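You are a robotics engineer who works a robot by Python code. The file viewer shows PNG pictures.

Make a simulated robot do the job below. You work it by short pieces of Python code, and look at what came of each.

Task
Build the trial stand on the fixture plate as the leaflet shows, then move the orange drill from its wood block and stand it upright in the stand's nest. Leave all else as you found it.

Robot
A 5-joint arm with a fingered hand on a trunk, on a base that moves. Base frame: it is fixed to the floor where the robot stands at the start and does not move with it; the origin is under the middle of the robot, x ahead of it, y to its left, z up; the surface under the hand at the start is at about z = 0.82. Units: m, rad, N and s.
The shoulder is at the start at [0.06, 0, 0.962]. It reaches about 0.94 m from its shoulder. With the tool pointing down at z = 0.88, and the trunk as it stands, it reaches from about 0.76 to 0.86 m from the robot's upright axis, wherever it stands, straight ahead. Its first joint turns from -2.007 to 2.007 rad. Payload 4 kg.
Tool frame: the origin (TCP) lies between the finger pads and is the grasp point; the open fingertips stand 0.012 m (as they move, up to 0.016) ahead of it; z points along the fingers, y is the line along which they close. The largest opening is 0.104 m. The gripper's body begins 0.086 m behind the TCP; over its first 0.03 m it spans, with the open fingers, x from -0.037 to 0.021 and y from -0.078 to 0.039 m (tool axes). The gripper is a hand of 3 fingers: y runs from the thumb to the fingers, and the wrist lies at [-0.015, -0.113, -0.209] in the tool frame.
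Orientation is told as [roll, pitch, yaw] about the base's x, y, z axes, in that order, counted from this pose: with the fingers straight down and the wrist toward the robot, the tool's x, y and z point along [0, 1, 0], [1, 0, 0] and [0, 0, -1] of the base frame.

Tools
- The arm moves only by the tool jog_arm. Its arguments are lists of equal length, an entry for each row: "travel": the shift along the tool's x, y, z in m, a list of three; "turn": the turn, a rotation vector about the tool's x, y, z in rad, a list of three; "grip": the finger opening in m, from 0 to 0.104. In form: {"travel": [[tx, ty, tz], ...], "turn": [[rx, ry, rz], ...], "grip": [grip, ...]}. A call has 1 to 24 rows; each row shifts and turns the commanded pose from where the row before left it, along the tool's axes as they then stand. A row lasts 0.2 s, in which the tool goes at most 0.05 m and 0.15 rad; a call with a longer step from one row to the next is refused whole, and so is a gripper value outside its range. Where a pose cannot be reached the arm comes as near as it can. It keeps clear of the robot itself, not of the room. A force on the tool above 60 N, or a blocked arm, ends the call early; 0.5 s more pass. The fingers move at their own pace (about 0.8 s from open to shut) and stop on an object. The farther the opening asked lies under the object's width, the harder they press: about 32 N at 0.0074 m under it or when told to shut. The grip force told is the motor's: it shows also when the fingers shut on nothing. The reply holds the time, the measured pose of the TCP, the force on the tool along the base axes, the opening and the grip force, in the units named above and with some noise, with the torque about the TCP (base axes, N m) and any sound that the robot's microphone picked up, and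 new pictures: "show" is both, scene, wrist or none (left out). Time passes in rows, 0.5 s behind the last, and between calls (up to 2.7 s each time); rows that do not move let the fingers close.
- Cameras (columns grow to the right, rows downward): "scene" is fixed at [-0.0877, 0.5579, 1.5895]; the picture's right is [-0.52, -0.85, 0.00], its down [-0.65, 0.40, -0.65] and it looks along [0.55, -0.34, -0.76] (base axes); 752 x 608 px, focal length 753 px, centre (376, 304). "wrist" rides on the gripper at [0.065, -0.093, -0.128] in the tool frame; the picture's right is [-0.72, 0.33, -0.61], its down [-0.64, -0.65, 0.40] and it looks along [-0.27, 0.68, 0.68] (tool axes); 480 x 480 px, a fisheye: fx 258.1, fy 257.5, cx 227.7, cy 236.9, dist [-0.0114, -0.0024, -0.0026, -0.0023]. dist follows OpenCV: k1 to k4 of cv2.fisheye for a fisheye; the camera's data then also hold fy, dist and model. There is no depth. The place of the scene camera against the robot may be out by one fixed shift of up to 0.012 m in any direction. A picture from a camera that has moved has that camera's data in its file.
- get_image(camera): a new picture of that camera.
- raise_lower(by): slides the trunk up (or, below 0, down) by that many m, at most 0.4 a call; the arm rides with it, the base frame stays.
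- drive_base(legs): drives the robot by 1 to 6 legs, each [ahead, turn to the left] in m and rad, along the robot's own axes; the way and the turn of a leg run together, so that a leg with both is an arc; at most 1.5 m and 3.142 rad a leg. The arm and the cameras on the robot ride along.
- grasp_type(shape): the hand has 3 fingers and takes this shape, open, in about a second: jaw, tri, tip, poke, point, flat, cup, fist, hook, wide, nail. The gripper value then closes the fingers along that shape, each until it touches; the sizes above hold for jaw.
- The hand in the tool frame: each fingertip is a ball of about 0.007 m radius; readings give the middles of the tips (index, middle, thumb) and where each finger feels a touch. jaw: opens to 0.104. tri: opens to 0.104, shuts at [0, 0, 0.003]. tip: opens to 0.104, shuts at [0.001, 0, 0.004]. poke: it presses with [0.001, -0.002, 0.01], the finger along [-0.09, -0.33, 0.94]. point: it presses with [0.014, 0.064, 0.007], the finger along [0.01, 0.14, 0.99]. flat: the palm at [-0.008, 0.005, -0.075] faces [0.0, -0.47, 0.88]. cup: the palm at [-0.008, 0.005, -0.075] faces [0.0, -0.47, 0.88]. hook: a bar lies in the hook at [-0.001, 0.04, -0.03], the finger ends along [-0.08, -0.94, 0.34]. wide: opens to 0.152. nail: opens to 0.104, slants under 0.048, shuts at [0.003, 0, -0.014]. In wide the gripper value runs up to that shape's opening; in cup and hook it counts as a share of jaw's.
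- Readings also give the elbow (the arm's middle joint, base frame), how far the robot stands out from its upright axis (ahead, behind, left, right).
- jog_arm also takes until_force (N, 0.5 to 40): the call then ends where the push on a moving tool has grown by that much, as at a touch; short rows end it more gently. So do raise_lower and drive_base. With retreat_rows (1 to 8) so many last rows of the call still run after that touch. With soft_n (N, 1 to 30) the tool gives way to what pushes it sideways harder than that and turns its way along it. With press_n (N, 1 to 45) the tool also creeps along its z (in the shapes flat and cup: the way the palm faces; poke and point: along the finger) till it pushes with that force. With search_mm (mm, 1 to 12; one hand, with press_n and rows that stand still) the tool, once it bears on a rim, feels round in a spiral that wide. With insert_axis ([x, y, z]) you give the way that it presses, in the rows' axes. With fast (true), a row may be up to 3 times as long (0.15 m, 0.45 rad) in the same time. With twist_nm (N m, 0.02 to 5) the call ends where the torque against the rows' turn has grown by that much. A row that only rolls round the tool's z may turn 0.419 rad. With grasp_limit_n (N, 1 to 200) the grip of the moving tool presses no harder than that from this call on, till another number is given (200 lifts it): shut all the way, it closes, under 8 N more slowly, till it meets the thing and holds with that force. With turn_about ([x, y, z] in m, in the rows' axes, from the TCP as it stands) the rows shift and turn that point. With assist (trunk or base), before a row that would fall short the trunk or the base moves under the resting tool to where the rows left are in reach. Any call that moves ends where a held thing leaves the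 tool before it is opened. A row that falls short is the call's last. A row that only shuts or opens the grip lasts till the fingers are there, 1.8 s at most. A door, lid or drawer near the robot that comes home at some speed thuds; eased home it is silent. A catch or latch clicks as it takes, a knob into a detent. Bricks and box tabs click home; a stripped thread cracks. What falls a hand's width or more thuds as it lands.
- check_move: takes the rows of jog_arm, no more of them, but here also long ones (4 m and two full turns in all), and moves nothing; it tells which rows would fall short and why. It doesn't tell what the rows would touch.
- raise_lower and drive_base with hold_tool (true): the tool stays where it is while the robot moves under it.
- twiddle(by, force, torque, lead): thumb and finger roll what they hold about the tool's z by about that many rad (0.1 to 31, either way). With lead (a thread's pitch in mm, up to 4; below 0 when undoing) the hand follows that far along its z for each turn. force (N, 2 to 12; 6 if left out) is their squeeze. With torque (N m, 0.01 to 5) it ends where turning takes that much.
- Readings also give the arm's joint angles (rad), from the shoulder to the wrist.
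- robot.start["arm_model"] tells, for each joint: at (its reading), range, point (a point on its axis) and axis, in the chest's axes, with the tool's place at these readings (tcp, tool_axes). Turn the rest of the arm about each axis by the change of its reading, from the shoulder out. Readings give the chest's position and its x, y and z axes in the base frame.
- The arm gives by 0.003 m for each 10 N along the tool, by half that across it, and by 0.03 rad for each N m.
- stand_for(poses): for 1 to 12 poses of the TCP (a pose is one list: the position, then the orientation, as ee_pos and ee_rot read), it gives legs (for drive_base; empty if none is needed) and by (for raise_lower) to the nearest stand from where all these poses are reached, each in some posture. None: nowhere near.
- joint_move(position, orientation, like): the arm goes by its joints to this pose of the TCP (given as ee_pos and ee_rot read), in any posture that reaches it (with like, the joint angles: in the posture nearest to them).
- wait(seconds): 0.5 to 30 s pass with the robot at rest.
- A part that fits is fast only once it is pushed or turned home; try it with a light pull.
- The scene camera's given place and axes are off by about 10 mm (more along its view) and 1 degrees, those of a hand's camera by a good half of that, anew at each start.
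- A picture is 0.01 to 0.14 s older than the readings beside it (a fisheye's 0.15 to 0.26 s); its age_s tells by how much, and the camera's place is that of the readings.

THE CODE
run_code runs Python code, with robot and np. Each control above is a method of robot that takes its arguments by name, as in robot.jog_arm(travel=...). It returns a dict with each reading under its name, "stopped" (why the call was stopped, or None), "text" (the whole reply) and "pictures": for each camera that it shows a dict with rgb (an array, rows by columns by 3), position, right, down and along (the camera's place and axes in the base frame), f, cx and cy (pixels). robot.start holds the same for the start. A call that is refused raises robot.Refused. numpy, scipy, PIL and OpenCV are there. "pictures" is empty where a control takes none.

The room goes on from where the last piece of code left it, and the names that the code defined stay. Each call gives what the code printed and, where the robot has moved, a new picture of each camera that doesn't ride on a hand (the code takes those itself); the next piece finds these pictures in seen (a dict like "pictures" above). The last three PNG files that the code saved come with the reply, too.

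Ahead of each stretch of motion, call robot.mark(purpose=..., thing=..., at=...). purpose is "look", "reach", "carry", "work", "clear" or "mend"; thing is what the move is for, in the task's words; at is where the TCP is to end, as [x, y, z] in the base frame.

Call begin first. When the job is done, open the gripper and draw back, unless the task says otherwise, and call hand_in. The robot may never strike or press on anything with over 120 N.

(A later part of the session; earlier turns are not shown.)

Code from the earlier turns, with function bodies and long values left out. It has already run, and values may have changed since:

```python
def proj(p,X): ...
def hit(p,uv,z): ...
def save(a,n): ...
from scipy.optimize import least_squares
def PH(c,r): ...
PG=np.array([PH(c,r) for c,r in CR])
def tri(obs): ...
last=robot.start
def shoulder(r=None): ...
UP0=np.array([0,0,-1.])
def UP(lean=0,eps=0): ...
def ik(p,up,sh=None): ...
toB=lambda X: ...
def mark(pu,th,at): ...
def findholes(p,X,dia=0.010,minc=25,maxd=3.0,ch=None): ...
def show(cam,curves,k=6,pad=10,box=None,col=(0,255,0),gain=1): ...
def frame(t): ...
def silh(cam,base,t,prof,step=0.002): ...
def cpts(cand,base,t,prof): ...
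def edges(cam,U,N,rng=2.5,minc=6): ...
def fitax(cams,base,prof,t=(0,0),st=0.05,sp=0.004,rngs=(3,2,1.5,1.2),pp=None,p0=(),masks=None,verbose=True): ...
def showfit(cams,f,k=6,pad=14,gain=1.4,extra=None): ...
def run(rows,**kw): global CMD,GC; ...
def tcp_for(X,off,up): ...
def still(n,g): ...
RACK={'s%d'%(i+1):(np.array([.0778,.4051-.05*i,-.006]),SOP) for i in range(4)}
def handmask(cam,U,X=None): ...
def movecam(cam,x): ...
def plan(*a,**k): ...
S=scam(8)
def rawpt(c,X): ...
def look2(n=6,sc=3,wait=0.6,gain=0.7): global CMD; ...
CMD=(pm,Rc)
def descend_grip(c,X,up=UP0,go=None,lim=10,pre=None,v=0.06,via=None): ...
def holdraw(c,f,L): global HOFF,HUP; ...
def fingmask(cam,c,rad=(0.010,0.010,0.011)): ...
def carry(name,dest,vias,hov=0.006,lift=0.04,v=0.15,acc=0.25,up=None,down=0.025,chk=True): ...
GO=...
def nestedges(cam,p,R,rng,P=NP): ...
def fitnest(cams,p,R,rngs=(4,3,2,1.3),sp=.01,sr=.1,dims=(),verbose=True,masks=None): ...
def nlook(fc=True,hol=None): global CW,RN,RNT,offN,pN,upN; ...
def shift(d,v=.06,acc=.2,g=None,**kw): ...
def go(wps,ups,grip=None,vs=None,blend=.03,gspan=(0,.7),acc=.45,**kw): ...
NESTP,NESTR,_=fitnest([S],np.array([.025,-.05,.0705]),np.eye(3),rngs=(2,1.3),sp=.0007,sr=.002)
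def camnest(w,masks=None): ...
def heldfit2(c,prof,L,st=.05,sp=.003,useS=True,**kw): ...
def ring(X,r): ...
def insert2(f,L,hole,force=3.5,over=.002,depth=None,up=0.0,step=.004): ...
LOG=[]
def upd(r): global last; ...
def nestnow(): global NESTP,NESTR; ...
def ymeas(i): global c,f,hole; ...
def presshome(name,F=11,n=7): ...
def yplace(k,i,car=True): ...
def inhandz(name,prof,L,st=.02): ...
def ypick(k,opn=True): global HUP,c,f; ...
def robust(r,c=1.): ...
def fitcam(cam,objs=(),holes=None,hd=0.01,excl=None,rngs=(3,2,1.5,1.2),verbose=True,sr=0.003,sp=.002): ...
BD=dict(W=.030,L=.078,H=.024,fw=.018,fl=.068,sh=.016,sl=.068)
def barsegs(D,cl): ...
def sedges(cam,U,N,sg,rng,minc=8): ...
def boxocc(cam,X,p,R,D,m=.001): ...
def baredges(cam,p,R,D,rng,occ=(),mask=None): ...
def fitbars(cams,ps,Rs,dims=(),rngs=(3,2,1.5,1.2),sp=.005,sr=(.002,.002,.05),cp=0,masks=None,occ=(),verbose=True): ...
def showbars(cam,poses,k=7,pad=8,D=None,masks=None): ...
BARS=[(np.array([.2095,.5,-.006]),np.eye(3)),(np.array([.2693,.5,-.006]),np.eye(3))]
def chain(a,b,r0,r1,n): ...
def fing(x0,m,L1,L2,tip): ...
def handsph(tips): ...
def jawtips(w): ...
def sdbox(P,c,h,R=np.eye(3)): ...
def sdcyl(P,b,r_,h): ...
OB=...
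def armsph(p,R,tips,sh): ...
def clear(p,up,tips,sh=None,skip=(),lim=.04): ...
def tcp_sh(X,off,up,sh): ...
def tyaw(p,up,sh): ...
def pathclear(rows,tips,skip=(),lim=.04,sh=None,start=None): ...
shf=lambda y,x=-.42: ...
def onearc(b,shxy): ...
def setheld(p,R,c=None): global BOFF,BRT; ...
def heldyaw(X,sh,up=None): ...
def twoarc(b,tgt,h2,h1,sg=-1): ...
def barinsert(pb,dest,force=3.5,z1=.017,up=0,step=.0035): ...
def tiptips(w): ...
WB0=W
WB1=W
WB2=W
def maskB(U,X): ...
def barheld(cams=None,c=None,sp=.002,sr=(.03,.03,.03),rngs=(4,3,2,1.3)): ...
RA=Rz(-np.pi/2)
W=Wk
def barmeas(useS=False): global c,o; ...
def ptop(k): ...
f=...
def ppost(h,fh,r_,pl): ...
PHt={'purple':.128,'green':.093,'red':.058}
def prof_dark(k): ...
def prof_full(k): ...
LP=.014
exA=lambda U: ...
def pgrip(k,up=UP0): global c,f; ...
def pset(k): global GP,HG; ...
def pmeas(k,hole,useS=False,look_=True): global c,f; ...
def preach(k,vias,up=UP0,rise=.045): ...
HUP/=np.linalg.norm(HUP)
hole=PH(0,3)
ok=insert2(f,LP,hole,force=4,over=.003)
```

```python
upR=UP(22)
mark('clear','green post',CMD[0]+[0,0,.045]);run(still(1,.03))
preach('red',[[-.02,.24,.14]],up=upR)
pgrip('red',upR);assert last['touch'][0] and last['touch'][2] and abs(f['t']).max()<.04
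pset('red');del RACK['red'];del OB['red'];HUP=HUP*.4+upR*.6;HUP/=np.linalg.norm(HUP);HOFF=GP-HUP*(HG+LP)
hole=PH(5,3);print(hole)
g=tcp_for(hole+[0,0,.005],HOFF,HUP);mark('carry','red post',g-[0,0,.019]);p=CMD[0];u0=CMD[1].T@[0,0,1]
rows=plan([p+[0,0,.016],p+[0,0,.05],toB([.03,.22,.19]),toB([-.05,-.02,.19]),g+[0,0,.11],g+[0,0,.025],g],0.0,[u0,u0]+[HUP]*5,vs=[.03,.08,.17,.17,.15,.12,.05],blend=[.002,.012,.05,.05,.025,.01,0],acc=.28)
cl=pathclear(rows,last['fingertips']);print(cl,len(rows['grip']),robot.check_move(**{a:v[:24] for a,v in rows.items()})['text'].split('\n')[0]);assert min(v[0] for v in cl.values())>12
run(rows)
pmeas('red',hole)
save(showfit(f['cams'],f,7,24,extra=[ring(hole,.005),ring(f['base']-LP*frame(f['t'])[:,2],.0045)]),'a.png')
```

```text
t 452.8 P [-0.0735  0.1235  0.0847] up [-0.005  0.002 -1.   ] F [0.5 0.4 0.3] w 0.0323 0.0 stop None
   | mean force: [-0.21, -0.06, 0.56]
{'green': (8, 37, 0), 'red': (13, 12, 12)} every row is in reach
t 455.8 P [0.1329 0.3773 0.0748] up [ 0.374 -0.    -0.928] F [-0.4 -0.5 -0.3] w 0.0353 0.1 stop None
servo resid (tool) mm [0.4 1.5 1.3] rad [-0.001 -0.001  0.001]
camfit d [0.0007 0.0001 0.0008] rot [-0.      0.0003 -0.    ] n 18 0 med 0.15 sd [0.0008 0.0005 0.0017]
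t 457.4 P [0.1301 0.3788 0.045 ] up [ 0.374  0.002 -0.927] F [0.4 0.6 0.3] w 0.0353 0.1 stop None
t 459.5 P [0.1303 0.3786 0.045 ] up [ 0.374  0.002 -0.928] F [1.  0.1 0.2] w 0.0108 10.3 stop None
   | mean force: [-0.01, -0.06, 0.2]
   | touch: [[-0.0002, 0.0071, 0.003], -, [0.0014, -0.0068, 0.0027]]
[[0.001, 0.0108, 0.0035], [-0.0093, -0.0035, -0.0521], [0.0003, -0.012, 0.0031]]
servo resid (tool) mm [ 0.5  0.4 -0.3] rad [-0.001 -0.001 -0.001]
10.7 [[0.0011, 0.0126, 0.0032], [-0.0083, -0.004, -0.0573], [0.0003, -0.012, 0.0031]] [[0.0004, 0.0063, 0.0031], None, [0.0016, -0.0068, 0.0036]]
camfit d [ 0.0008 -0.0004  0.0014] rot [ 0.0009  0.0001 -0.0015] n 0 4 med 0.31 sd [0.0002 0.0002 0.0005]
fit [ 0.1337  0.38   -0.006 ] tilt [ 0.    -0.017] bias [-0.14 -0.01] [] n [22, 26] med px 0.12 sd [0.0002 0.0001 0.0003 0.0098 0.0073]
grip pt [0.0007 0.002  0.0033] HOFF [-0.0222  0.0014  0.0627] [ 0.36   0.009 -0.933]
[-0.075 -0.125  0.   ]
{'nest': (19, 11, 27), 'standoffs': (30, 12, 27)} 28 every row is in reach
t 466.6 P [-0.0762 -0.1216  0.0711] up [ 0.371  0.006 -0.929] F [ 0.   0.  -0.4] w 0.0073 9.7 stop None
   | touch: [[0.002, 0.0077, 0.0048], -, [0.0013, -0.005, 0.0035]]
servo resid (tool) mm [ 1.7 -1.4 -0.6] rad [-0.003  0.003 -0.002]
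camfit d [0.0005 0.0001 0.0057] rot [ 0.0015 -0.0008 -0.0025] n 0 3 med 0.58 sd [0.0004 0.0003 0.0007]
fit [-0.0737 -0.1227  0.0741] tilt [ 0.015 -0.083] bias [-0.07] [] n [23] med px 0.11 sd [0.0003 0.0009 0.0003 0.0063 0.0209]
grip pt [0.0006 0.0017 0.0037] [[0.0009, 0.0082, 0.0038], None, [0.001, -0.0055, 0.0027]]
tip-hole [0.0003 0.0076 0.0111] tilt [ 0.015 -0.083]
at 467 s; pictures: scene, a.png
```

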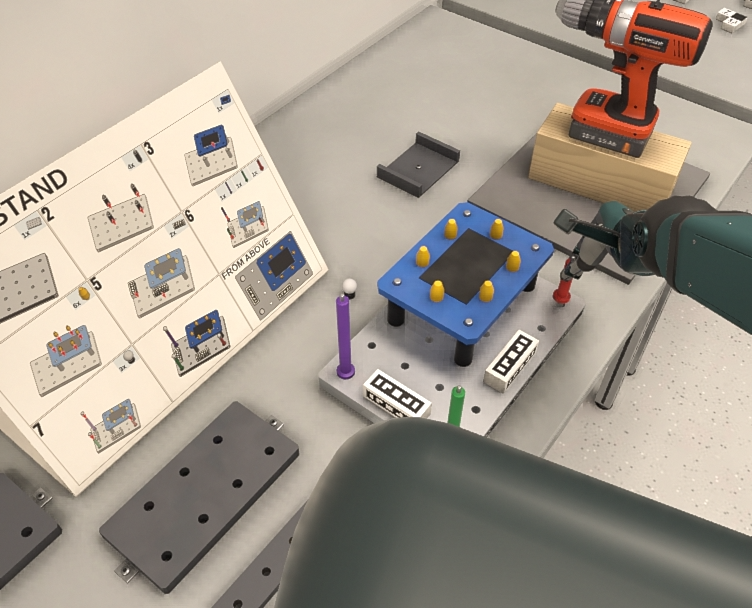

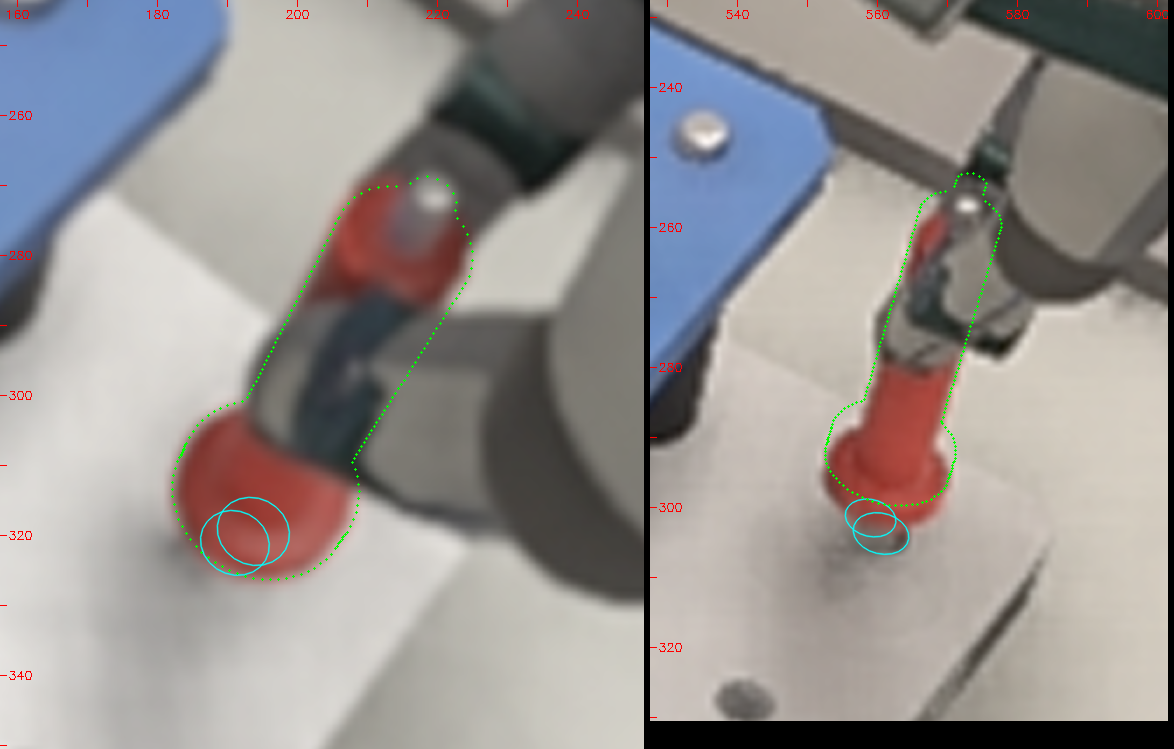

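```python
def fitcam2(cam,nest=True,bars=(),objs=(),holes=None,excl=None,rngs=(4,3,2,1.3),sp=.002,sr=.003,verbose=True):
    x=np.zeros(6)
    for rng in rngs:
        c=movecam(cam,x);F=[]
        if nest:
            X,U,N,E,ok,wt,kind=nestedges(c,NESTP,NESTR,rng);ok=ok&handmask(cam,U)
            if excl is not None:ok&=excl(U)
            F.append(((X@NESTR.T+NESTP)[ok],E[ok],N[ok],wt[ok]*.6))
        for p,R in bars:
            d=baredges(c,p,R,BD,rng);ok=d['ok']&(np.hypot(*(d['U']-[228,237]).T)<255)
            if excl is not None:ok&=excl(d['U'])
            F.append(((barsegs(BD,d['cl'])[0]@R.T+p)[ok],d['E'][ok],d['N'][ok],d['wt'][ok]))
        for base,prof in objs:
            cu=proj(c,base)
            if np.hypot(cu[0]-228,cu[1]-237)>262:continue
            cand,U,N=silh(c,base,(0,0),prof,0.003)
            if not len(U):continue
            e,ok,wt=edges(cam,U,N,rng);ok&=handmask(cam,U)
            if excl is not None:ok&=excl(U)
            F.append((cpts(cand,base,(0,0),prof)[ok],e[ok],N[ok],wt[ok]*.6))
        HX=[]
        if holes is not None:
            hx=np.array(holes);U=proj(c,hx);k=handmask(cam,U)&exA(U)&~boxocc(c,hx,NESTP-[0,0,.01],NESTR,dict(W=.14,L=.19,H=.01),.006)
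            if excl is not None:k&=excl(U)
            HX,HU=findholes(c,hx[k],.01,maxd=rng+1,minc=15,ch=2)
        def res(x):
            c=movecam(cam,x);R=[x[:3]/sp,x[3:6]/sr]+[robust(((proj(c,X)-E)*N).sum(1)*w/.35)*.6 for X,E,N,w in F if len(X)]
            if len(HX):R.append(robust((proj(c,HX)-HU).ravel()/.15,1.5))
            return np.concatenate(R)
        o=least_squares(res,x,x_scale=[.001]*3+[.003]*3);x=o.x
    sd=np.sqrt(np.diag(np.linalg.pinv(o.jac.T@o.jac)))
    if verbose:print('camfit d',x[:3],'rot',x[3:6],'n',[len(q[0]) for q in F],len(HX),'med %.2f'%np.median(abs(o.fun)),'sd',sd[:3])
    c=movecam(cam,x);c['corr']=x;return c
NESTP,NESTR,_=fitnest([S],np.r_[NESTP[:2],.0700],np.eye(3),rngs=(2,1.3),sp=np.array([.001,.001,.0002]),sr=.001)
BARP=[(np.array([0,.1254,0]),RA),(np.array([-.0749,0,0]),np.eye(3))]
c=fitcam2(W,True,BARP,holes=PG)
k='red';pr=[(h_-HG,r_) for h_,r_ in prof_full(k)];a=c['TR']@HUP
def pfit(k,useS=True):
    global f
    pr=[(h_-HG,r_) for h_,r_ in prof_full(k)];a=c['TR']@HUP
    f=fitax([c,S] if useS else [c],c['TP']+c['TR']@GP,pr,t=a[:2],st=.03,sp=np.array([.0007,.0007,.0004]),masks=[lambda U,X:handmask(c,U),fingmask(S,c)],rngs=(4,3,2,1.3))
    a=frame(f['t'])[:,2];print('grip pt',c['TR'].T@(f['base']-c['TP']),last['touch']);f['base']=f['base']-HG*a;f['prof']=prof_full(k);f['cams']=[c,S]
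    print('tip-hole',f['base']-LP*a-hole,'tilt',f['t'].round(3))
pfit('red')
save(showfit(f['cams'],f,7,24,extra=[ring(hole,.005),ring(f['base']-LP*frame(f['t'])[:,2],.0045)]),'a.png')
save(show(c,[ring(h_,.005) for h_ in PG],2,box=(0,0,480,480)),'b.png')
```

```text
nest [ 0.0258 -0.0499  0.0698] deg [-0.04  0.16 -0.14] n [348] med px 0.12 sd mm [0.19 0.36 0.42] deg [0.06 0.09 0.05] {} [0.07]
camfit d [ 0.0003 -0.0004 -0.0005] rot [ 0.0006  0.0019 -0.001 ] n [214, 0, 46] 1 med 0.23 sd [0.0001 0.0002 0.0002]
fit [-0.0739 -0.1228  0.0678] tilt [ 0.017 -0.081] bias [-0.31 -0.28] [] n [23, 49] med px 0.09 sd [0.0004 0.0013 0.0003 0.009  0.0297]
grip pt [0.0007 0.0013 0.0038] [[0.0009, 0.0082, 0.0038], None, [0.001, -0.0055, 0.0027]]
tip-hole [0.     0.0074 0.0047] tilt [ 0.017 -0.081]
at 467 s; pictures: a.png, b.png
```

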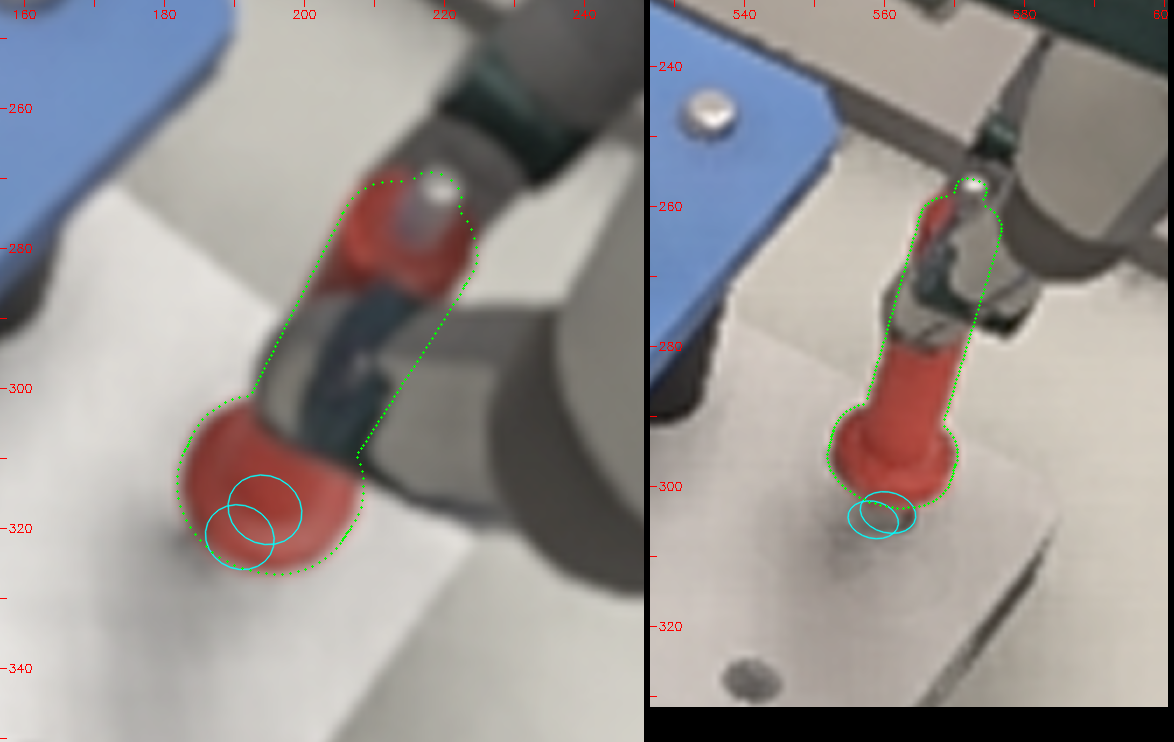

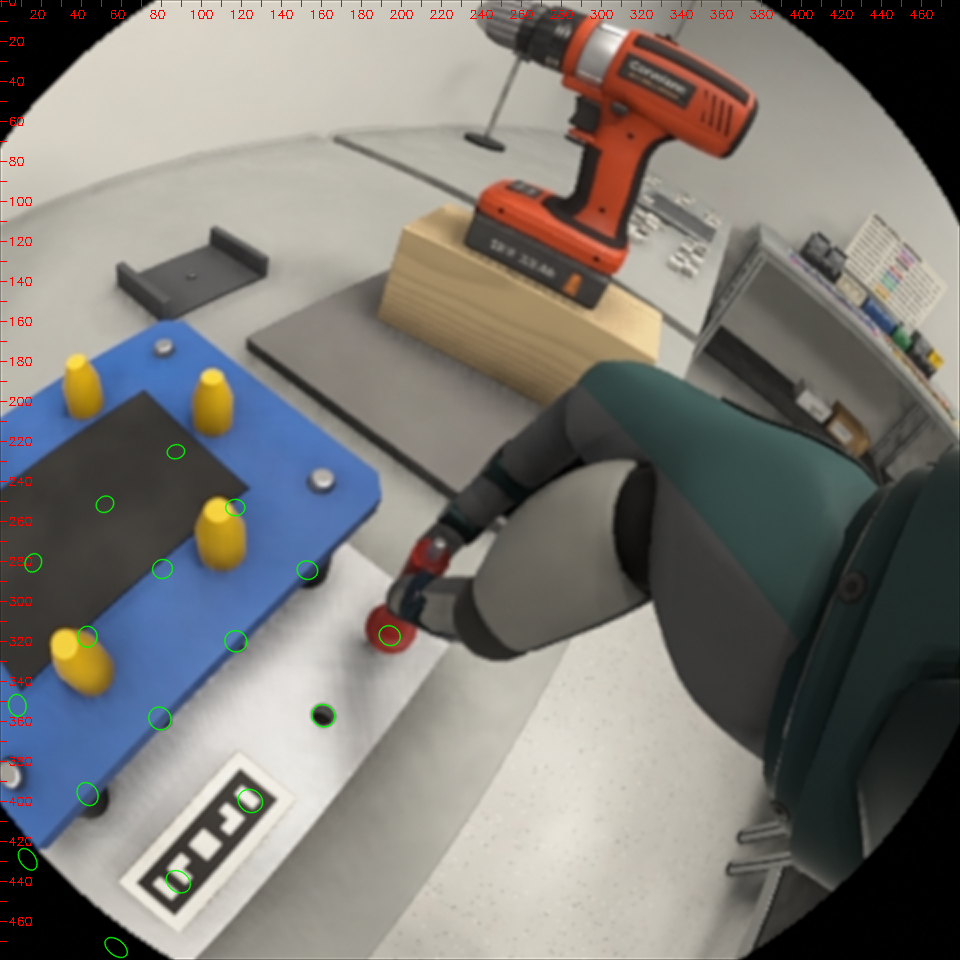

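```python
WD1=c
holdraw(c,f,LP);GP=c['TR'].T@(f['base']+frame(f['t'])[:,2]*HG-c['TP'])
g=tcp_for(rawpt(c,hole+[0,0,.004]),HOFF,HUP)
rows=plan([g],0.0,HUP,v=.05,acc=.2);print(pathclear(rows,last['fingertips']),len(rows['grip']))
run(rows);look2(6,5,wait=.6);c=fitcam2(W,True,BARP,holes=PG);pfit('red')
save(showfit(f['cams'],f,7,24,extra=[ring(hole,.005),ring(f['base']-LP*frame(f['t'])[:,2],.0045)]),'a.png')
```

```text
{'nest': (18, 11, 0), 'standoffs': (30, 12, 1)} 4
t 468.5 P [-0.0774 -0.1239  0.0695] up [ 0.367  0.089 -0.926] F [0.9 0.1 0.4] w 0.0082 10.1 stop None
   | touch: [[0.0009, 0.0084, 0.0041], -, [0.0013, -0.0058, 0.0026]]
servo resid (tool) mm [ 0.4 -0.5  0.5] rad [ 0.    -0.001 -0.002]
camfit d [0.0005 0.     0.0011] rot [ 0.0023  0.0019 -0.0031] n [207, 0, 36] 1 med 0.24 sd [0.0001 0.0002 0.0003]
fit [-0.0754 -0.1253  0.0672] tilt [0.008 0.033] bias [-0.3  -0.31] [] n [22, 46] med px 0.09 sd [0.0004 0.0007 0.0005 0.0079 0.0175]
grip pt [0.0001 0.0014 0.0039] [[0.0005, 0.0085, 0.0036], None, [-0.0004, -0.0059, 0.0032]]
tip-hole [-0.0009 -0.0024  0.004 ] tilt [0.008 0.033]
at 469 s; pictures: scene, a.png
```

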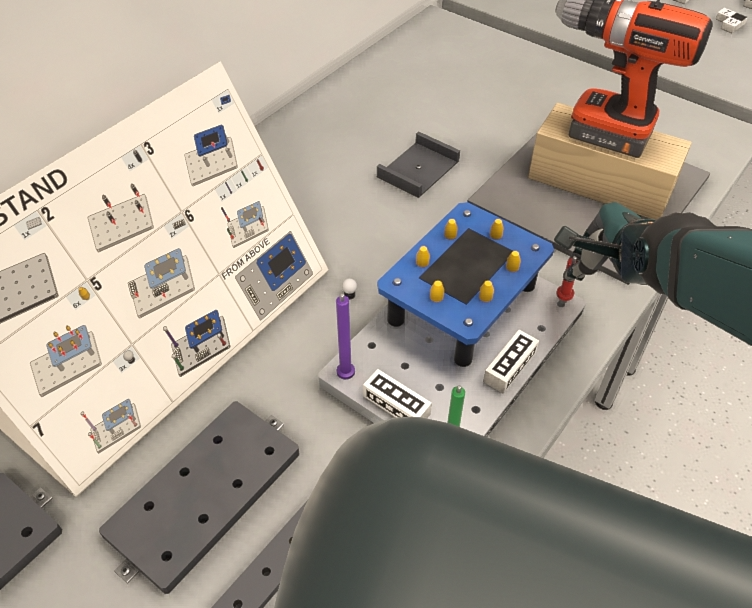

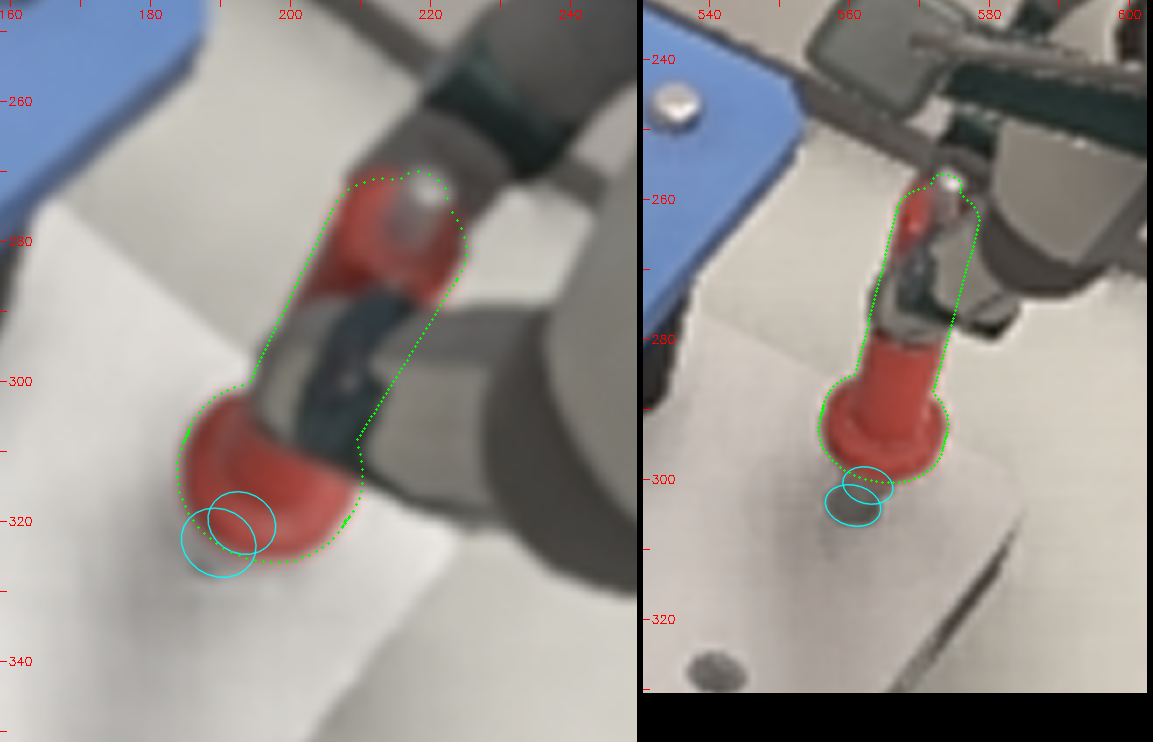

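```python
f['base']=f['base']+[0,.0003,0]
ok=insert2(f,LP,hole,force=3,over=.003,step=.0035);print(ok)
look2(6,5,wait=.6);c=fitcam2(W,True,BARP,holes=PG);pfit('red');print(f['base']-hole,last['mean force'])
save(showfit(f['cams'],f,7,24,extra=[ring(hole,.011)]),'a.png')
```

```text
t 471.5 P [-0.076  -0.1231  0.052 ] up [ 0.369  0.088 -0.925] F [-0.2 -0.5  1.8] w 0.008 9.9 stop stopped in row 8: the force on the tool changed by as much as was asked; the commanded pose now lies on the row's line, as far along as the tool got
   | touch: [[0.0, 0.0079, 0.0036], -, [0.0006, -0.0057, 0.0031]]
   | stopped in row 8: the force on the tool changed by as much as was asked; the commanded pose now lies on the row's line, as far along as the tool got
tip now at [ 0.0009 -0.0011 -0.0137] wanted depth -0.014
True
servo resid (tool) mm [ 1.2  1.4 -0.2] rad [ 0.001  0.001 -0.003]
camfit d [-0.0002  0.0008  0.0005] rot [ 0.0018  0.0024 -0.0038] n [196, 0, 33] 1 med 0.23 sd [0.0001 0.0002 0.0002]
fit [-0.0741 -0.1237  0.0493] tilt [0.008 0.027] bias [-0.28 -0.16] [] n [22, 43] med px 0.09 sd [0.0003 0.0008 0.0004 0.0077 0.0177]
grip pt [0.0002 0.0016 0.0038] [[-0.0005, 0.0077, 0.0043], None, [0.0008, -0.0058, 0.0034]]
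tip-hole [ 0.0003 -0.0004 -0.014 ] tilt [0.008 0.027]
[ 0.0005 -0.     -0.    ] [0.1, -0.35, 1.18]
at 472 s; pictures: scene, a.png
```

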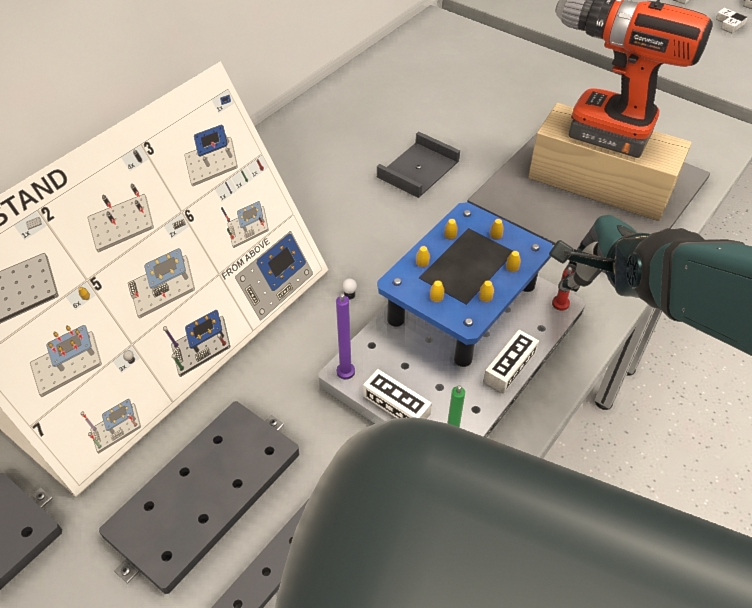

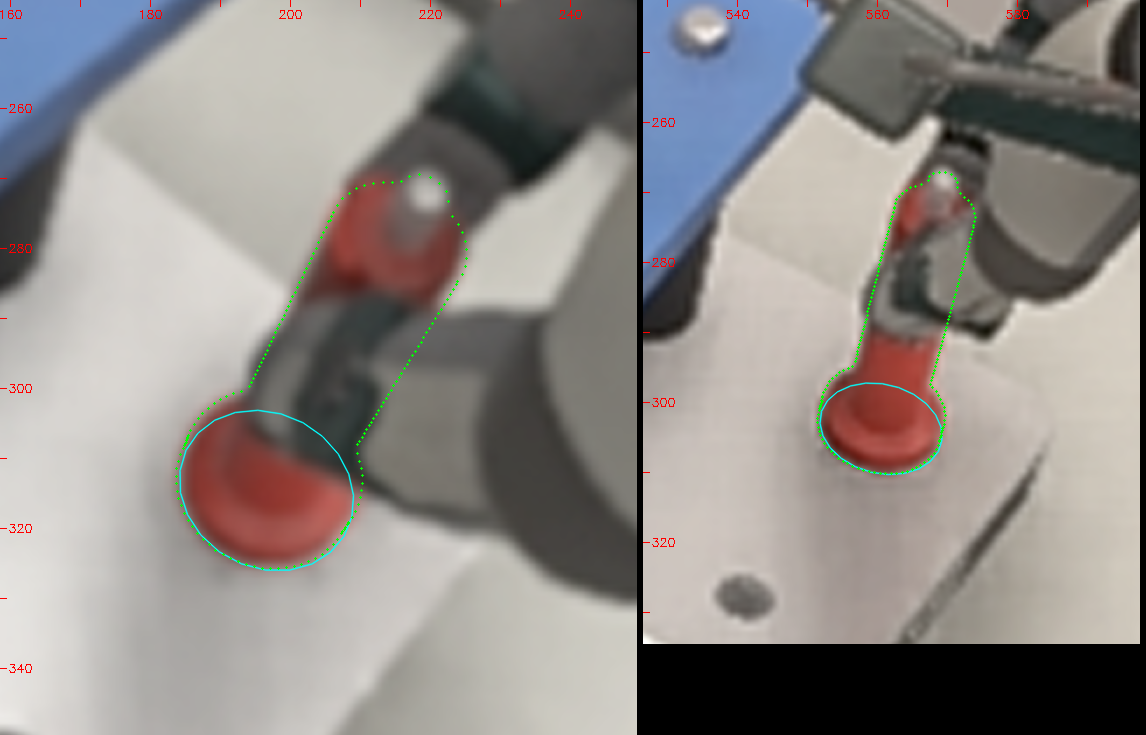

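```python
OB['red']=lambda P:sdcyl(P,[-.075,-.125,0],.007,.067)
print(sorted(set((tuple(l['stands out']),round(l['joint angles'][0],1)) for l in LOG[::6])))
def bprof(R_=.0088,hc=.019,rc=.007,ch=.011):
    a=np.radians(np.linspace(-55,88,14));return [(0,rc),(ch,rc)]+[(hc+R_*np.sin(t),R_*np.cos(t)) for t in a]
WB1c=movecam(WB1,np.r_[BARS[1][0]-np.array([.2664,.5017,-.0071]),0,0,0]);WB2c=movecam(WB2,np.r_[BARS[1][0]-np.array([.2675,.5,-.0073]),0,0,0])
b2=hit(WB1c,[[163.3,294.5]],-.002)[0]-[0,0,.019];b3=hit(WB1c,[[154,201.5]],-.002)[0]-[0,0,.019];print(b2,b3)
fb=fitax([WB1c,WB2c],b2,None,pp=bprof,p0=(.0088,.019,.007,.011),st=.001,sp=np.array([.002,.002,.0005]),rngs=(2.5,2,1.3))
save(showfit([WB1c,WB2c],fb,14,8),'a.png')
print(hit(WB1c,[[155,249],[188,210],[250,213]],-.019),hit(WB1c,[[187,117]],.1),tri([(WB1c,[187,117]),(WB0,[150,195])]))
f3=fitax([WB1c,WB2c],b3,fb['prof'],st=.001,sp=np.array([.004,.004,.0005]),rngs=(2.5,2,1.3))
save(showfit([WB1c,WB2c],f3,14,8),'b.png')
```

```text
[((0.286, 0.286, 0.634, 0.326), -1.3), ((0.286, 0.286, 0.649, 0.326), -1.6), ((0.286, 0.286, 0.665, 0.326), -1.7), ((0.286, 0.286, 0.678, 0.326), -1.7), ((0.3, 0.286, 0.622, 0.326), -1.2), ((0.332, 0.286, 0.515, 0.326), -1.1), ((0.333, 0.286, 0.511, 0.326), -1.1), ((0.372, 0.286, 0.598, 0.326), -1.1), ((0.388, 0.286, 0.486, 0.326), -1.0), ((0.404, 0.286, 0.549, 0.326), -1.0), ((0.406, 0.286, 0.383, 0.326), -0.8), ((0.414, 0.286, 0.481, 0.326), -0.9), ((0.426, 0.286, 0.567, 0.326), -1.0), ((0.426, 0.286, 0.568, 0.326), -1.0), ((0.427, 0.286, 0.566, 0.326), -1.0), ((0.442, 0.286, 0.528, 0.326), -0.9), ((0.443, 0.286, 0.512, 0.326), -0.9), ((0.46, 0.286, 0.443, 0.326), -0.8), ((0.534, 0.286, 0.332, 0.326), -0.6), ((0.595, 0.286, 0.664, 0.326), -0.9), ((0.596, 0.286, 0.326, 0.326), -0.4), ((0.636, 0.286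, 0.326, 0.326), -0.4), ((0.641, 0.286, 0.326, 0.326), -0.4), ((0.743, 0.286, 0.525, 0.326), -0.6)]
[ 0.338   0.4896 -0.021 ] [ 0.4458  0.3368 -0.021 ]
fit [ 0.3388  0.4892 -0.0209] tilt [-0. -0.] bias [-0.03  0.03] [0.0094 0.0189 0.007  0.0149] n [70, 76] med px 0.13 sd [0.0004 0.0003 0.0005 0.0011 0.0011]
[[ 0.3999  0.4175 -0.019 ]
 [ 0.3919  0.3335 -0.019 ]
 [ 0.2972  0.3346 -0.019 ]] [[0.3954 0.2593 0.1   ]] (array([0.2718, 0.4513, 0.1399]), [0.0111, 0.0111])
fit [ 0.443   0.3408 -0.0177] tilt [-0. -0.] bias [-0.45 -0.33] [] n [85, 84] med px 0.16 sd [0.0018 0.0019 0.0012 0.001  0.001 ]
at 472 s; pictures: a.png, b.png
```

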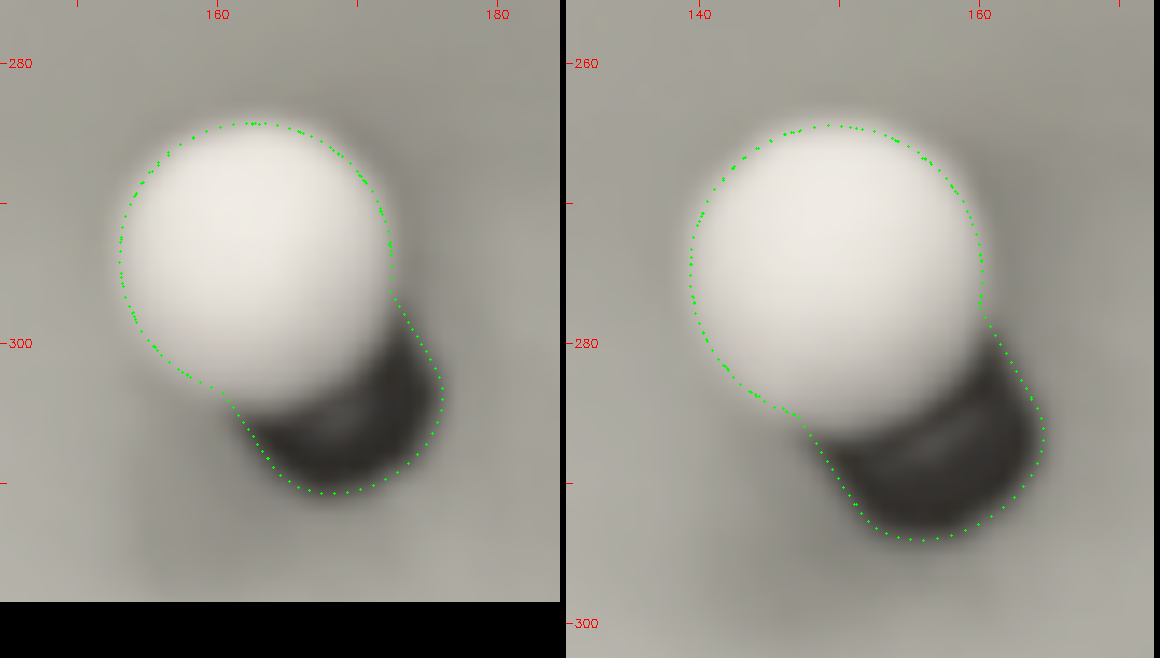

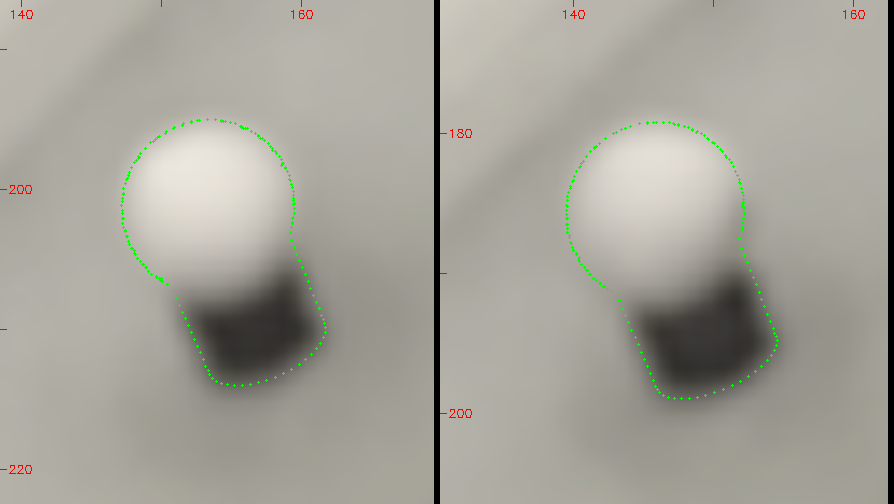

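```python
BP=bprof(.0094,.019,.0069,.0125);B1=np.array([.1593,.0135,-.021]);B2=np.array([.3388,.4892,-.021]);B3=np.array([.445,.338,-.021]);CH=np.array([0,0,.019])
OB['leafbase']=lambda P:sdbox(P,[.305,.209,-.019],[.095,.21,.002])
def strut(P):
    dy=abs(P[:,1]-.209)-.126;d1=(P[:,0]-(.393-(P[:,2]+.019)*.12));d2=(.21+.54*(P[:,2]+.021)-P[:,0])*.88;d3=P[:,2]-.242;q=np.c_[dy,d1,d2,d3]
    return np.linalg.norm(np.maximum(q,0),axis=1)+np.minimum(q.max(1),0)
OB['strut']=strut
for kk in('ball1','ball2'):OB.pop(kk,None)
def camel(up):v=np.array([.065,-.093,-.131]);return round(np.degrees(np.arcsin(v@up/np.linalg.norm(v))))
def ev(X,up,sh,w=.03,skip=()):
    p=tcp_sh(X,GO,up,sh);i=ik(p,up,sh);i2=ik(p+[0,0,.04],up,sh)
    return (None if i is None or i2 is None else (float(i['D']),float(i2['upper']))),{k:v[0] for k,v in clear(p,up,tiptips(w),sh,skip,lim=.025).items()}
sh=shoulder();PT={'purple':np.array([.075,.125,.128]),'green':np.array([-.075,.125,.093]),'red':np.array([-.075,-.125,.058])}
print('ball2 here')
for l,e in((0,-12),(0,-18),(-15,-12),(-25,-8)):print(l,e,camel(UP(l,e)),ev(B2+CH,UP(l,e),sh),ev(PT['green']+CH,UP(l,e),sh,skip=['green']))
print('ball1 here')
for l,e in((0,0),(15,0),(25,0),(0,10),(10,10)):print(l,e,camel(UP(l,e)),ev(B1+CH,UP(l,e),sh),ev(PT['red']+CH,UP(l,e),sh,skip=['red']))
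print('ball1 later');s2=shf(-.03,-.5)
for l,e in((0,0),(0,8),(-10,5)):print(l,e,camel(UP(l,e)),ev(B1+CH,UP(l,e),s2),ev(PT['red']+CH,UP(l,e),s2,skip=['red']))
print('ball3')
for sx,sy in((-.21,.915),(-.17,.94)):
    s3=shf(sy,sx)
    for l,e in((0,-25),(0,-30),(-15,-25),(-30,-20),(-30,-28),(-45,-12),(-45,-20),(20,-25)):print(sx,l,e,camel(UP(l,e)),ev(B3+CH,UP(l,e),s3),ev(PT['purple']+CH,UP(l,e),s3,skip=['purple']))
```

```text
ball2 here
0 -12 39 ((0.681, 20.0), {'table': 8, 'leaflet': 13, 'mrack': 4}) ((0.347, 96.6), {})
0 -18 34 ((0.661, 25.8), {'table': 6, 'leaflet': 14, 'mrack': 1}) ((0.323, 98.7), {})
-15 -12 31 ((0.676, 21.7), {'table': 8, 'mrack': 5}) ((0.342, 97.1), {})
-25 -8 27 ((0.676, 21.6), {'table': 10, 'mrack': 7}) ((0.343, 97.1), {})
ball1 here
0 0 49 ((0.606, 41.9), {'table': 12, 'plate': 13, 'leaflet': 24, 'leafbase': 25, 'nest': 15, 'standoffs': 24, 'purple': -2}) ((0.524, 63.9), {'nest': 8, 'standoffs': 19})
15 0 56 ((0.587, 44.4), {'table': 12, 'plate': 17, 'nest': 13, 'standoffs': 22, 'ypins': 11, 'purple': 17}) ((0.504, 66.1), {'nest': 15})
25 0 58 ((0.565, 46.8), {'table': 12, 'plate': 19, 'nest': -3, 'standoffs': 8, 'ypins': -5, 'purple': 18}) ((0.48, 68.5), {'nest': 19})
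0 10 57 ((0.647, 34.1), {'table': 8, 'plate': 19, 'leaflet': 20, 'leafbase': 20, 'nest': 22}) ((0.566, 57.9), {'nest': 4, 'standoffs': 17})
10 10 63 ((0.633, 37.1), {'table': 8, 'plate': 22, 'nest': 23}) ((0.551, 60.0), {'nest': 12})
ball1 later
0 0 49 ((0.555, 50.9), {'table': 12, 'plate': 10, 'leaflet': 22, 'leafbase': 23, 'nest': 10, 'standoffs': 19, 'ypins': 24, 'purple': 23}) ((0.365, 91.9), {'nest': 3, 'standoffs': 7})
0 8 55 ((0.588, 46.4), {'table': 9, 'plate': 15, 'leaflet': 19, 'leafbase': 19, 'nest': 16, 'purple': 22}) ((0.399, 87.5), {'nest': 0, 'standoffs': 3})
-10 5 46 ((0.573, 48.6), {'table': 10, 'plate': 13, 'leaflet': 22, 'leafbase': 22, 'nest': 12, 'standoffs': 23}) ((0.384, 89.6), {'nest': 1, 'standoffs': 4, 'ypins': 21})
ball3
-0.21 0 -25 27 ((0.68, 17.7), {'table': 3, 'leaflet': -18, 'leafbase': 12, 'strut': 6}) ((0.67, 31.1), {})
-0.21 0 -30 23 ((0.668, 20.9), {'table': 1, 'leaflet': -13, 'leafbase': 11, 'strut': 9}) ((0.654, 35.4), {})
-0.21 -15 -25 20 ((0.678, 18.6), {'table': 3, 'leaflet': -10, 'leafbase': 10, 'strut': 21}) ((0.667, 32.2), {})
-0.21 -30 -20 15 ((0.677, 18.7), {'table': 5, 'leaflet': 0, 'leafbase': 9, 'strut': 19}) ((0.666, 32.3), {})
-0.21 -30 -28 9 ((0.661, 22.2), {'table': 2, 'leaflet': 5, 'leafbase': 6, 'strut': 19}) ((0.645, 37.3), {})
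-0.21 -45 -12 9 ((0.673, 19.9), {'table': 8, 'leaflet': 11, 'leafbase': 10, 'strut': 14}) ((0.66, 34.0), {})
-0.21 -45 -20 4 ((0.659, 22.3), {'table': 5, 'leaflet': 15, 'leafbase': 6, 'strut': 15}) ((0.642, 37.6), {})
-0.21 20 -25 32 ((0.67, 20.5), {'table': 3, 'leaflet': -22, 'leafbase': 16, 'strut': -10}) ((0.656, 35.0), {})
-0.17 0 -25 27 ((0.668, 22.1), {'table': 3, 'leaflet': -10, 'leafbase': 14, 'strut': 9}) ((0.681, 25.6), {})
-0.17 0 -30 23 ((0.656, 24.4), {'table': 1, 'leaflet': -4, 'leafbase': 12, 'strut': 11}) ((0.665, 31.9), {})
-0.17 -15 -25 20 ((0.665, 22.7), {'table': 3, 'leaflet': -1, 'leafbase': 10, 'strut': 24}) ((0.678, 27.4), {})
-0.17 -30 -20 15 ((0.665, 22.8), {'table': 5, 'leaflet': 8, 'leafbase': 10, 'strut': 21}) ((0.677, 27.6), {})
-0.17 -30 -28 9 ((0.649, 25.3), {'table': 2, 'leaflet': 14, 'leafbase': 6, 'strut': 21}) ((0.656, 34.2), {})
-0.17 -45 -12 9 ((0.66, 23.6), {'table': 8, 'leaflet': 20, 'leafbase': 11, 'strut': 16}) ((0.671, 30.0), {})
-0.17 -45 -20 4 ((0.647, 25.4), {'table': 5, 'leaflet': 24, 'leafbase': 7, 'strut': 17}) ((0.653, 34.6), {})
-0.17 20 -25 32 ((0.657, 24.0), {'table': 3, 'leaflet': -14, 'leafbase': 18, 'strut': -10}) ((0.667, 31.3), {})
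at 472 s; pictures: none, as the robot has not moved
```

```python
up1=UP(0,10);print(ev(B2+CH,UP(-10,-14),sh),ev(PT['red']+CH,UP(-10,-14),sh,skip=['red']),ev(PT['purple']+CH,up1,sh,skip=['purple']))
mark('clear','red post',CMD[0]+[0,0,.045]);run(still(1,.028))
g=tcp_for(B1+CH,GO,up1);mark('reach','white ball',g);u0=CMD[1].T@[0,0,1]
rows=plan([CMD[0]+[0,0,.095],g+[0,0,.145],g+[0,0,.06],g+[0,0,.028]],.032,[u0,up1,up1,up1],vs=[.14,.22,.15,.07],blend=[.025,.035,.01,0])
cl=pathclear(rows,tiptips);t=robot.check_move(**{a:v[:24] for a,v in rows.items()})['text'].split('\n')[0];print(cl,t);assert 'every row' in t and min(v[0] for v in cl.values() if v[2]>1)>10
run(rows);look2(8,5)
POSTS={k_:(np.r_[PT[k_][:2],0.],prof_full(k_)) for k_ in PT}
c=fitcam2(W,True,BARP,[POSTS['purple']],holes=PG)
fb=fitax([c,S],B1,BP,st=.002,sp=np.array([.002,.002,.0004]),masks=[lambda U,X:handmask(c,U),fingmask(S,c)]);fb['cams']=[c,S];print(last['fingertips'])
save(showfit(fb['cams'],fb,12,22),'a.png')
```

```text
((0.673, 22.8), {'table': 7, 'leaflet': 22, 'mrack': 3}) ((0.466, 69.8), {'nest': 10, 'standoffs': 18}) ((0.577, 62.3), {})
t 473.3 P [-0.0759 -0.123   0.0515] up [ 0.369  0.087 -0.925] F [-0.4 -0.7 -0.2] w 0.027 0.1 stop None
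   | mean force: [0.03, -0.1, 0.64]
{'nest': (15, 9, 0), 'standoffs': (30, 12, 0), 'red': (5, 12, 0), 'leaflet': (33, 9, 15), 'plate': (35, 37, 15), 'table': (36, 12, 15)} every row is in reach
t 477.1 P [0.1611 0.0138 0.0298] up [ 0.002 -0.174 -0.985] F [-0.5 -0.5 -0.3] w 0.0325 0.1 stop None
servo resid (tool) mm [ 1.1  1.9 -1. ] rad [-0.001  0.002 -0.   ]
camfit d [-0.0003 -0.0001  0.0015] rot [ 0.0017  0.0024 -0.0005] n [165, 0, 0, 34] 2 med 0.19 sd [0.0001 0.0002 0.0003]
fit [ 0.159   0.0141 -0.0213] tilt [-0.  0.] bias [-0.02 -0.34] [] n [39, 48] med px 0.20 sd [0.0002 0.0003 0.0005 0.002  0.002 ]
[[0.0002, 0.0225, 0.0039], [-0.0089, -0.0022, -0.0462], [0.0001, -0.0235, 0.0025]]
at 478 s; pictures: scene, a.png
```

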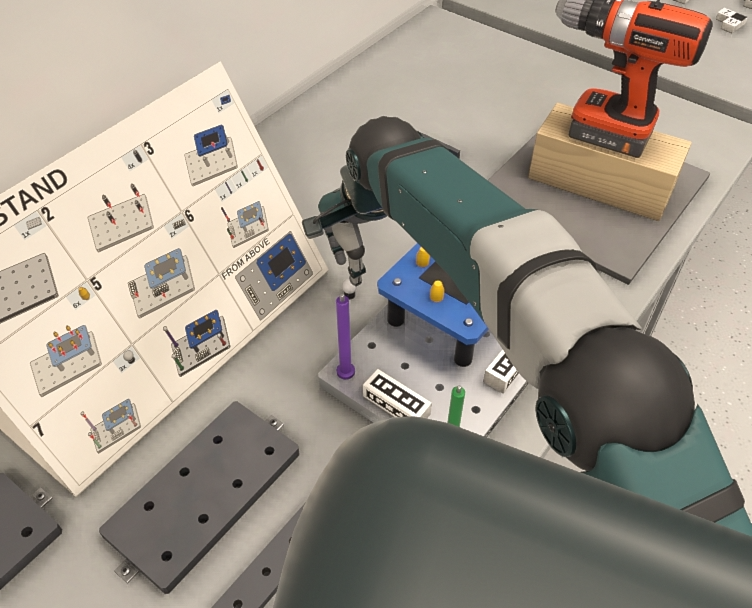

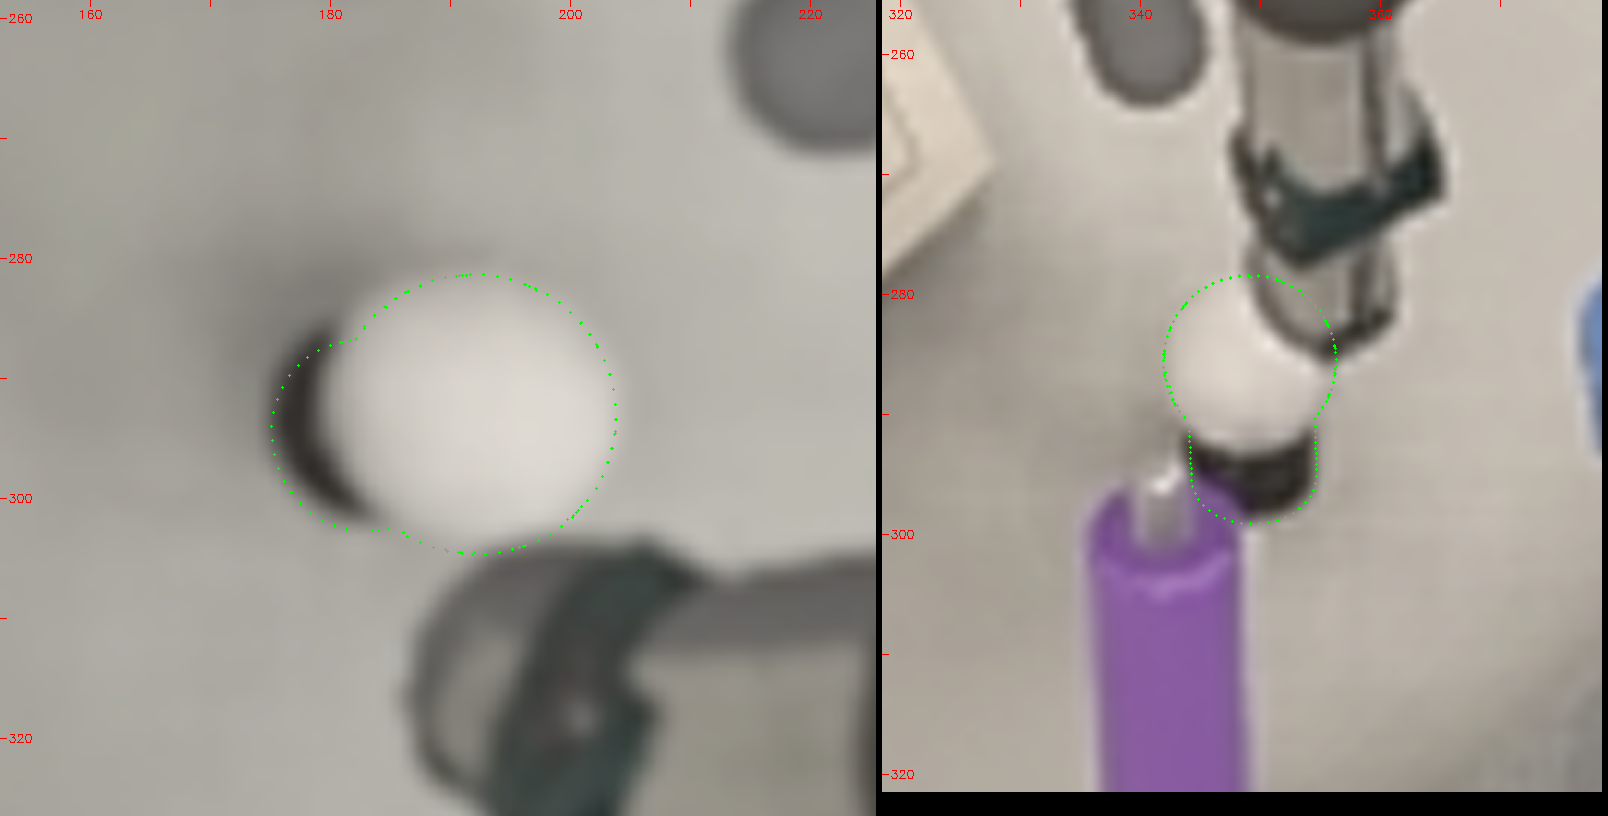

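```python
GB=np.array([.0004,-.0002,.0036])
descend_grip(c,fb['base']+CH,up=up1,go=GB,lim=8,pre=.027)
look2(8,5,wait=.6);print(last['grip_force'],last['fingertips'],last['touch'],last['mean force'])
c=fitcam2(W,True,BARP,[POSTS['purple']],holes=PG)
BPc=[(h_-.019,r_) for h_,r_ in BP]
def ballfit(c,ctr,t,useS=True,sp=.001,st=.06,rngs=(3,2,1.5,1.2),smask=None):
    fb=fitax([c,S] if useS else [c],ctr,BPc,t=t,st=st,sp=sp,masks=[lambda U,X:handmask(c,U),smask or fingmask(S,c,(.008,.008,.009))],rngs=rngs);fb['cams']=[c,S]
    fb['a']=frame(fb['t'])[:,2];fb['ct']=c['TR'].T@(fb['base']-c['TP']);fb['at']=c['TR'].T@fb['a'];print('centre in tool',fb['ct'],'axis in tool',fb['at'].round(3),'mouth',fb['base']-.019*fb['a']);return fb
fb=ballfit(c,fb['base']+CH,(0,0),useS=False,sp=np.array([.001,.001,.0003]))
save(showfit(fb['cams'],fb,12,22),'a.png')
```

```text
t 478.6 P [ 0.1607  0.0123 -0.0003] up [ 0.001 -0.174 -0.985] F [-0.1 -0.7 -0.3] w 0.0325 0.1 stop None
t 480.1 P [ 0.1606  0.0123 -0.    ] up [ 0.001 -0.174 -0.985] F [ 0.  -0.4 -0.5] w 0.0149 8.3 stop None
   | mean force: [-0.22, 0.12, 0.16]
   | touch: [[0.001, 0.0086, 0.005], -, [-0.0001, -0.0112, 0.0031]]
[[0.0013, 0.0128, 0.0046], [-0.0089, -0.0041, -0.0495], [-0.0003, -0.0177, 0.0026]]
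servo resid (tool) mm [ 0.3  2.9 -1.6] rad [0.    0.001 0.001]
8.3 [[0.0008, 0.015, 0.0032], [-0.0097, -0.003, -0.054], [0.0002, -0.0161, 0.0027]] [[0.001, 0.0088, 0.0042], None, [0.0007, -0.0111, 0.004]] [-0.09, -0.31, 0.44]
camfit d [-0.0008  0.0001  0.0006] rot [ 0.0017  0.0007 -0.0015] n [84, 0, 0, 15] 1 med 0.23 sd [0.0002 0.0002 0.0003]
fit [ 0.1584  0.0151 -0.0023] tilt [0.015 0.013] bias [-0.] [] n [17] med px 0.17 sd [0.0005 0.0004 0.0003 0.0327 0.0258]
centre in tool [ 0.0018 -0.0019  0.0034] axis in tool [ 0.021 -0.169 -0.985] mouth [ 0.1581  0.0149 -0.0213]
at 481 s; pictures: scene, a.png
```

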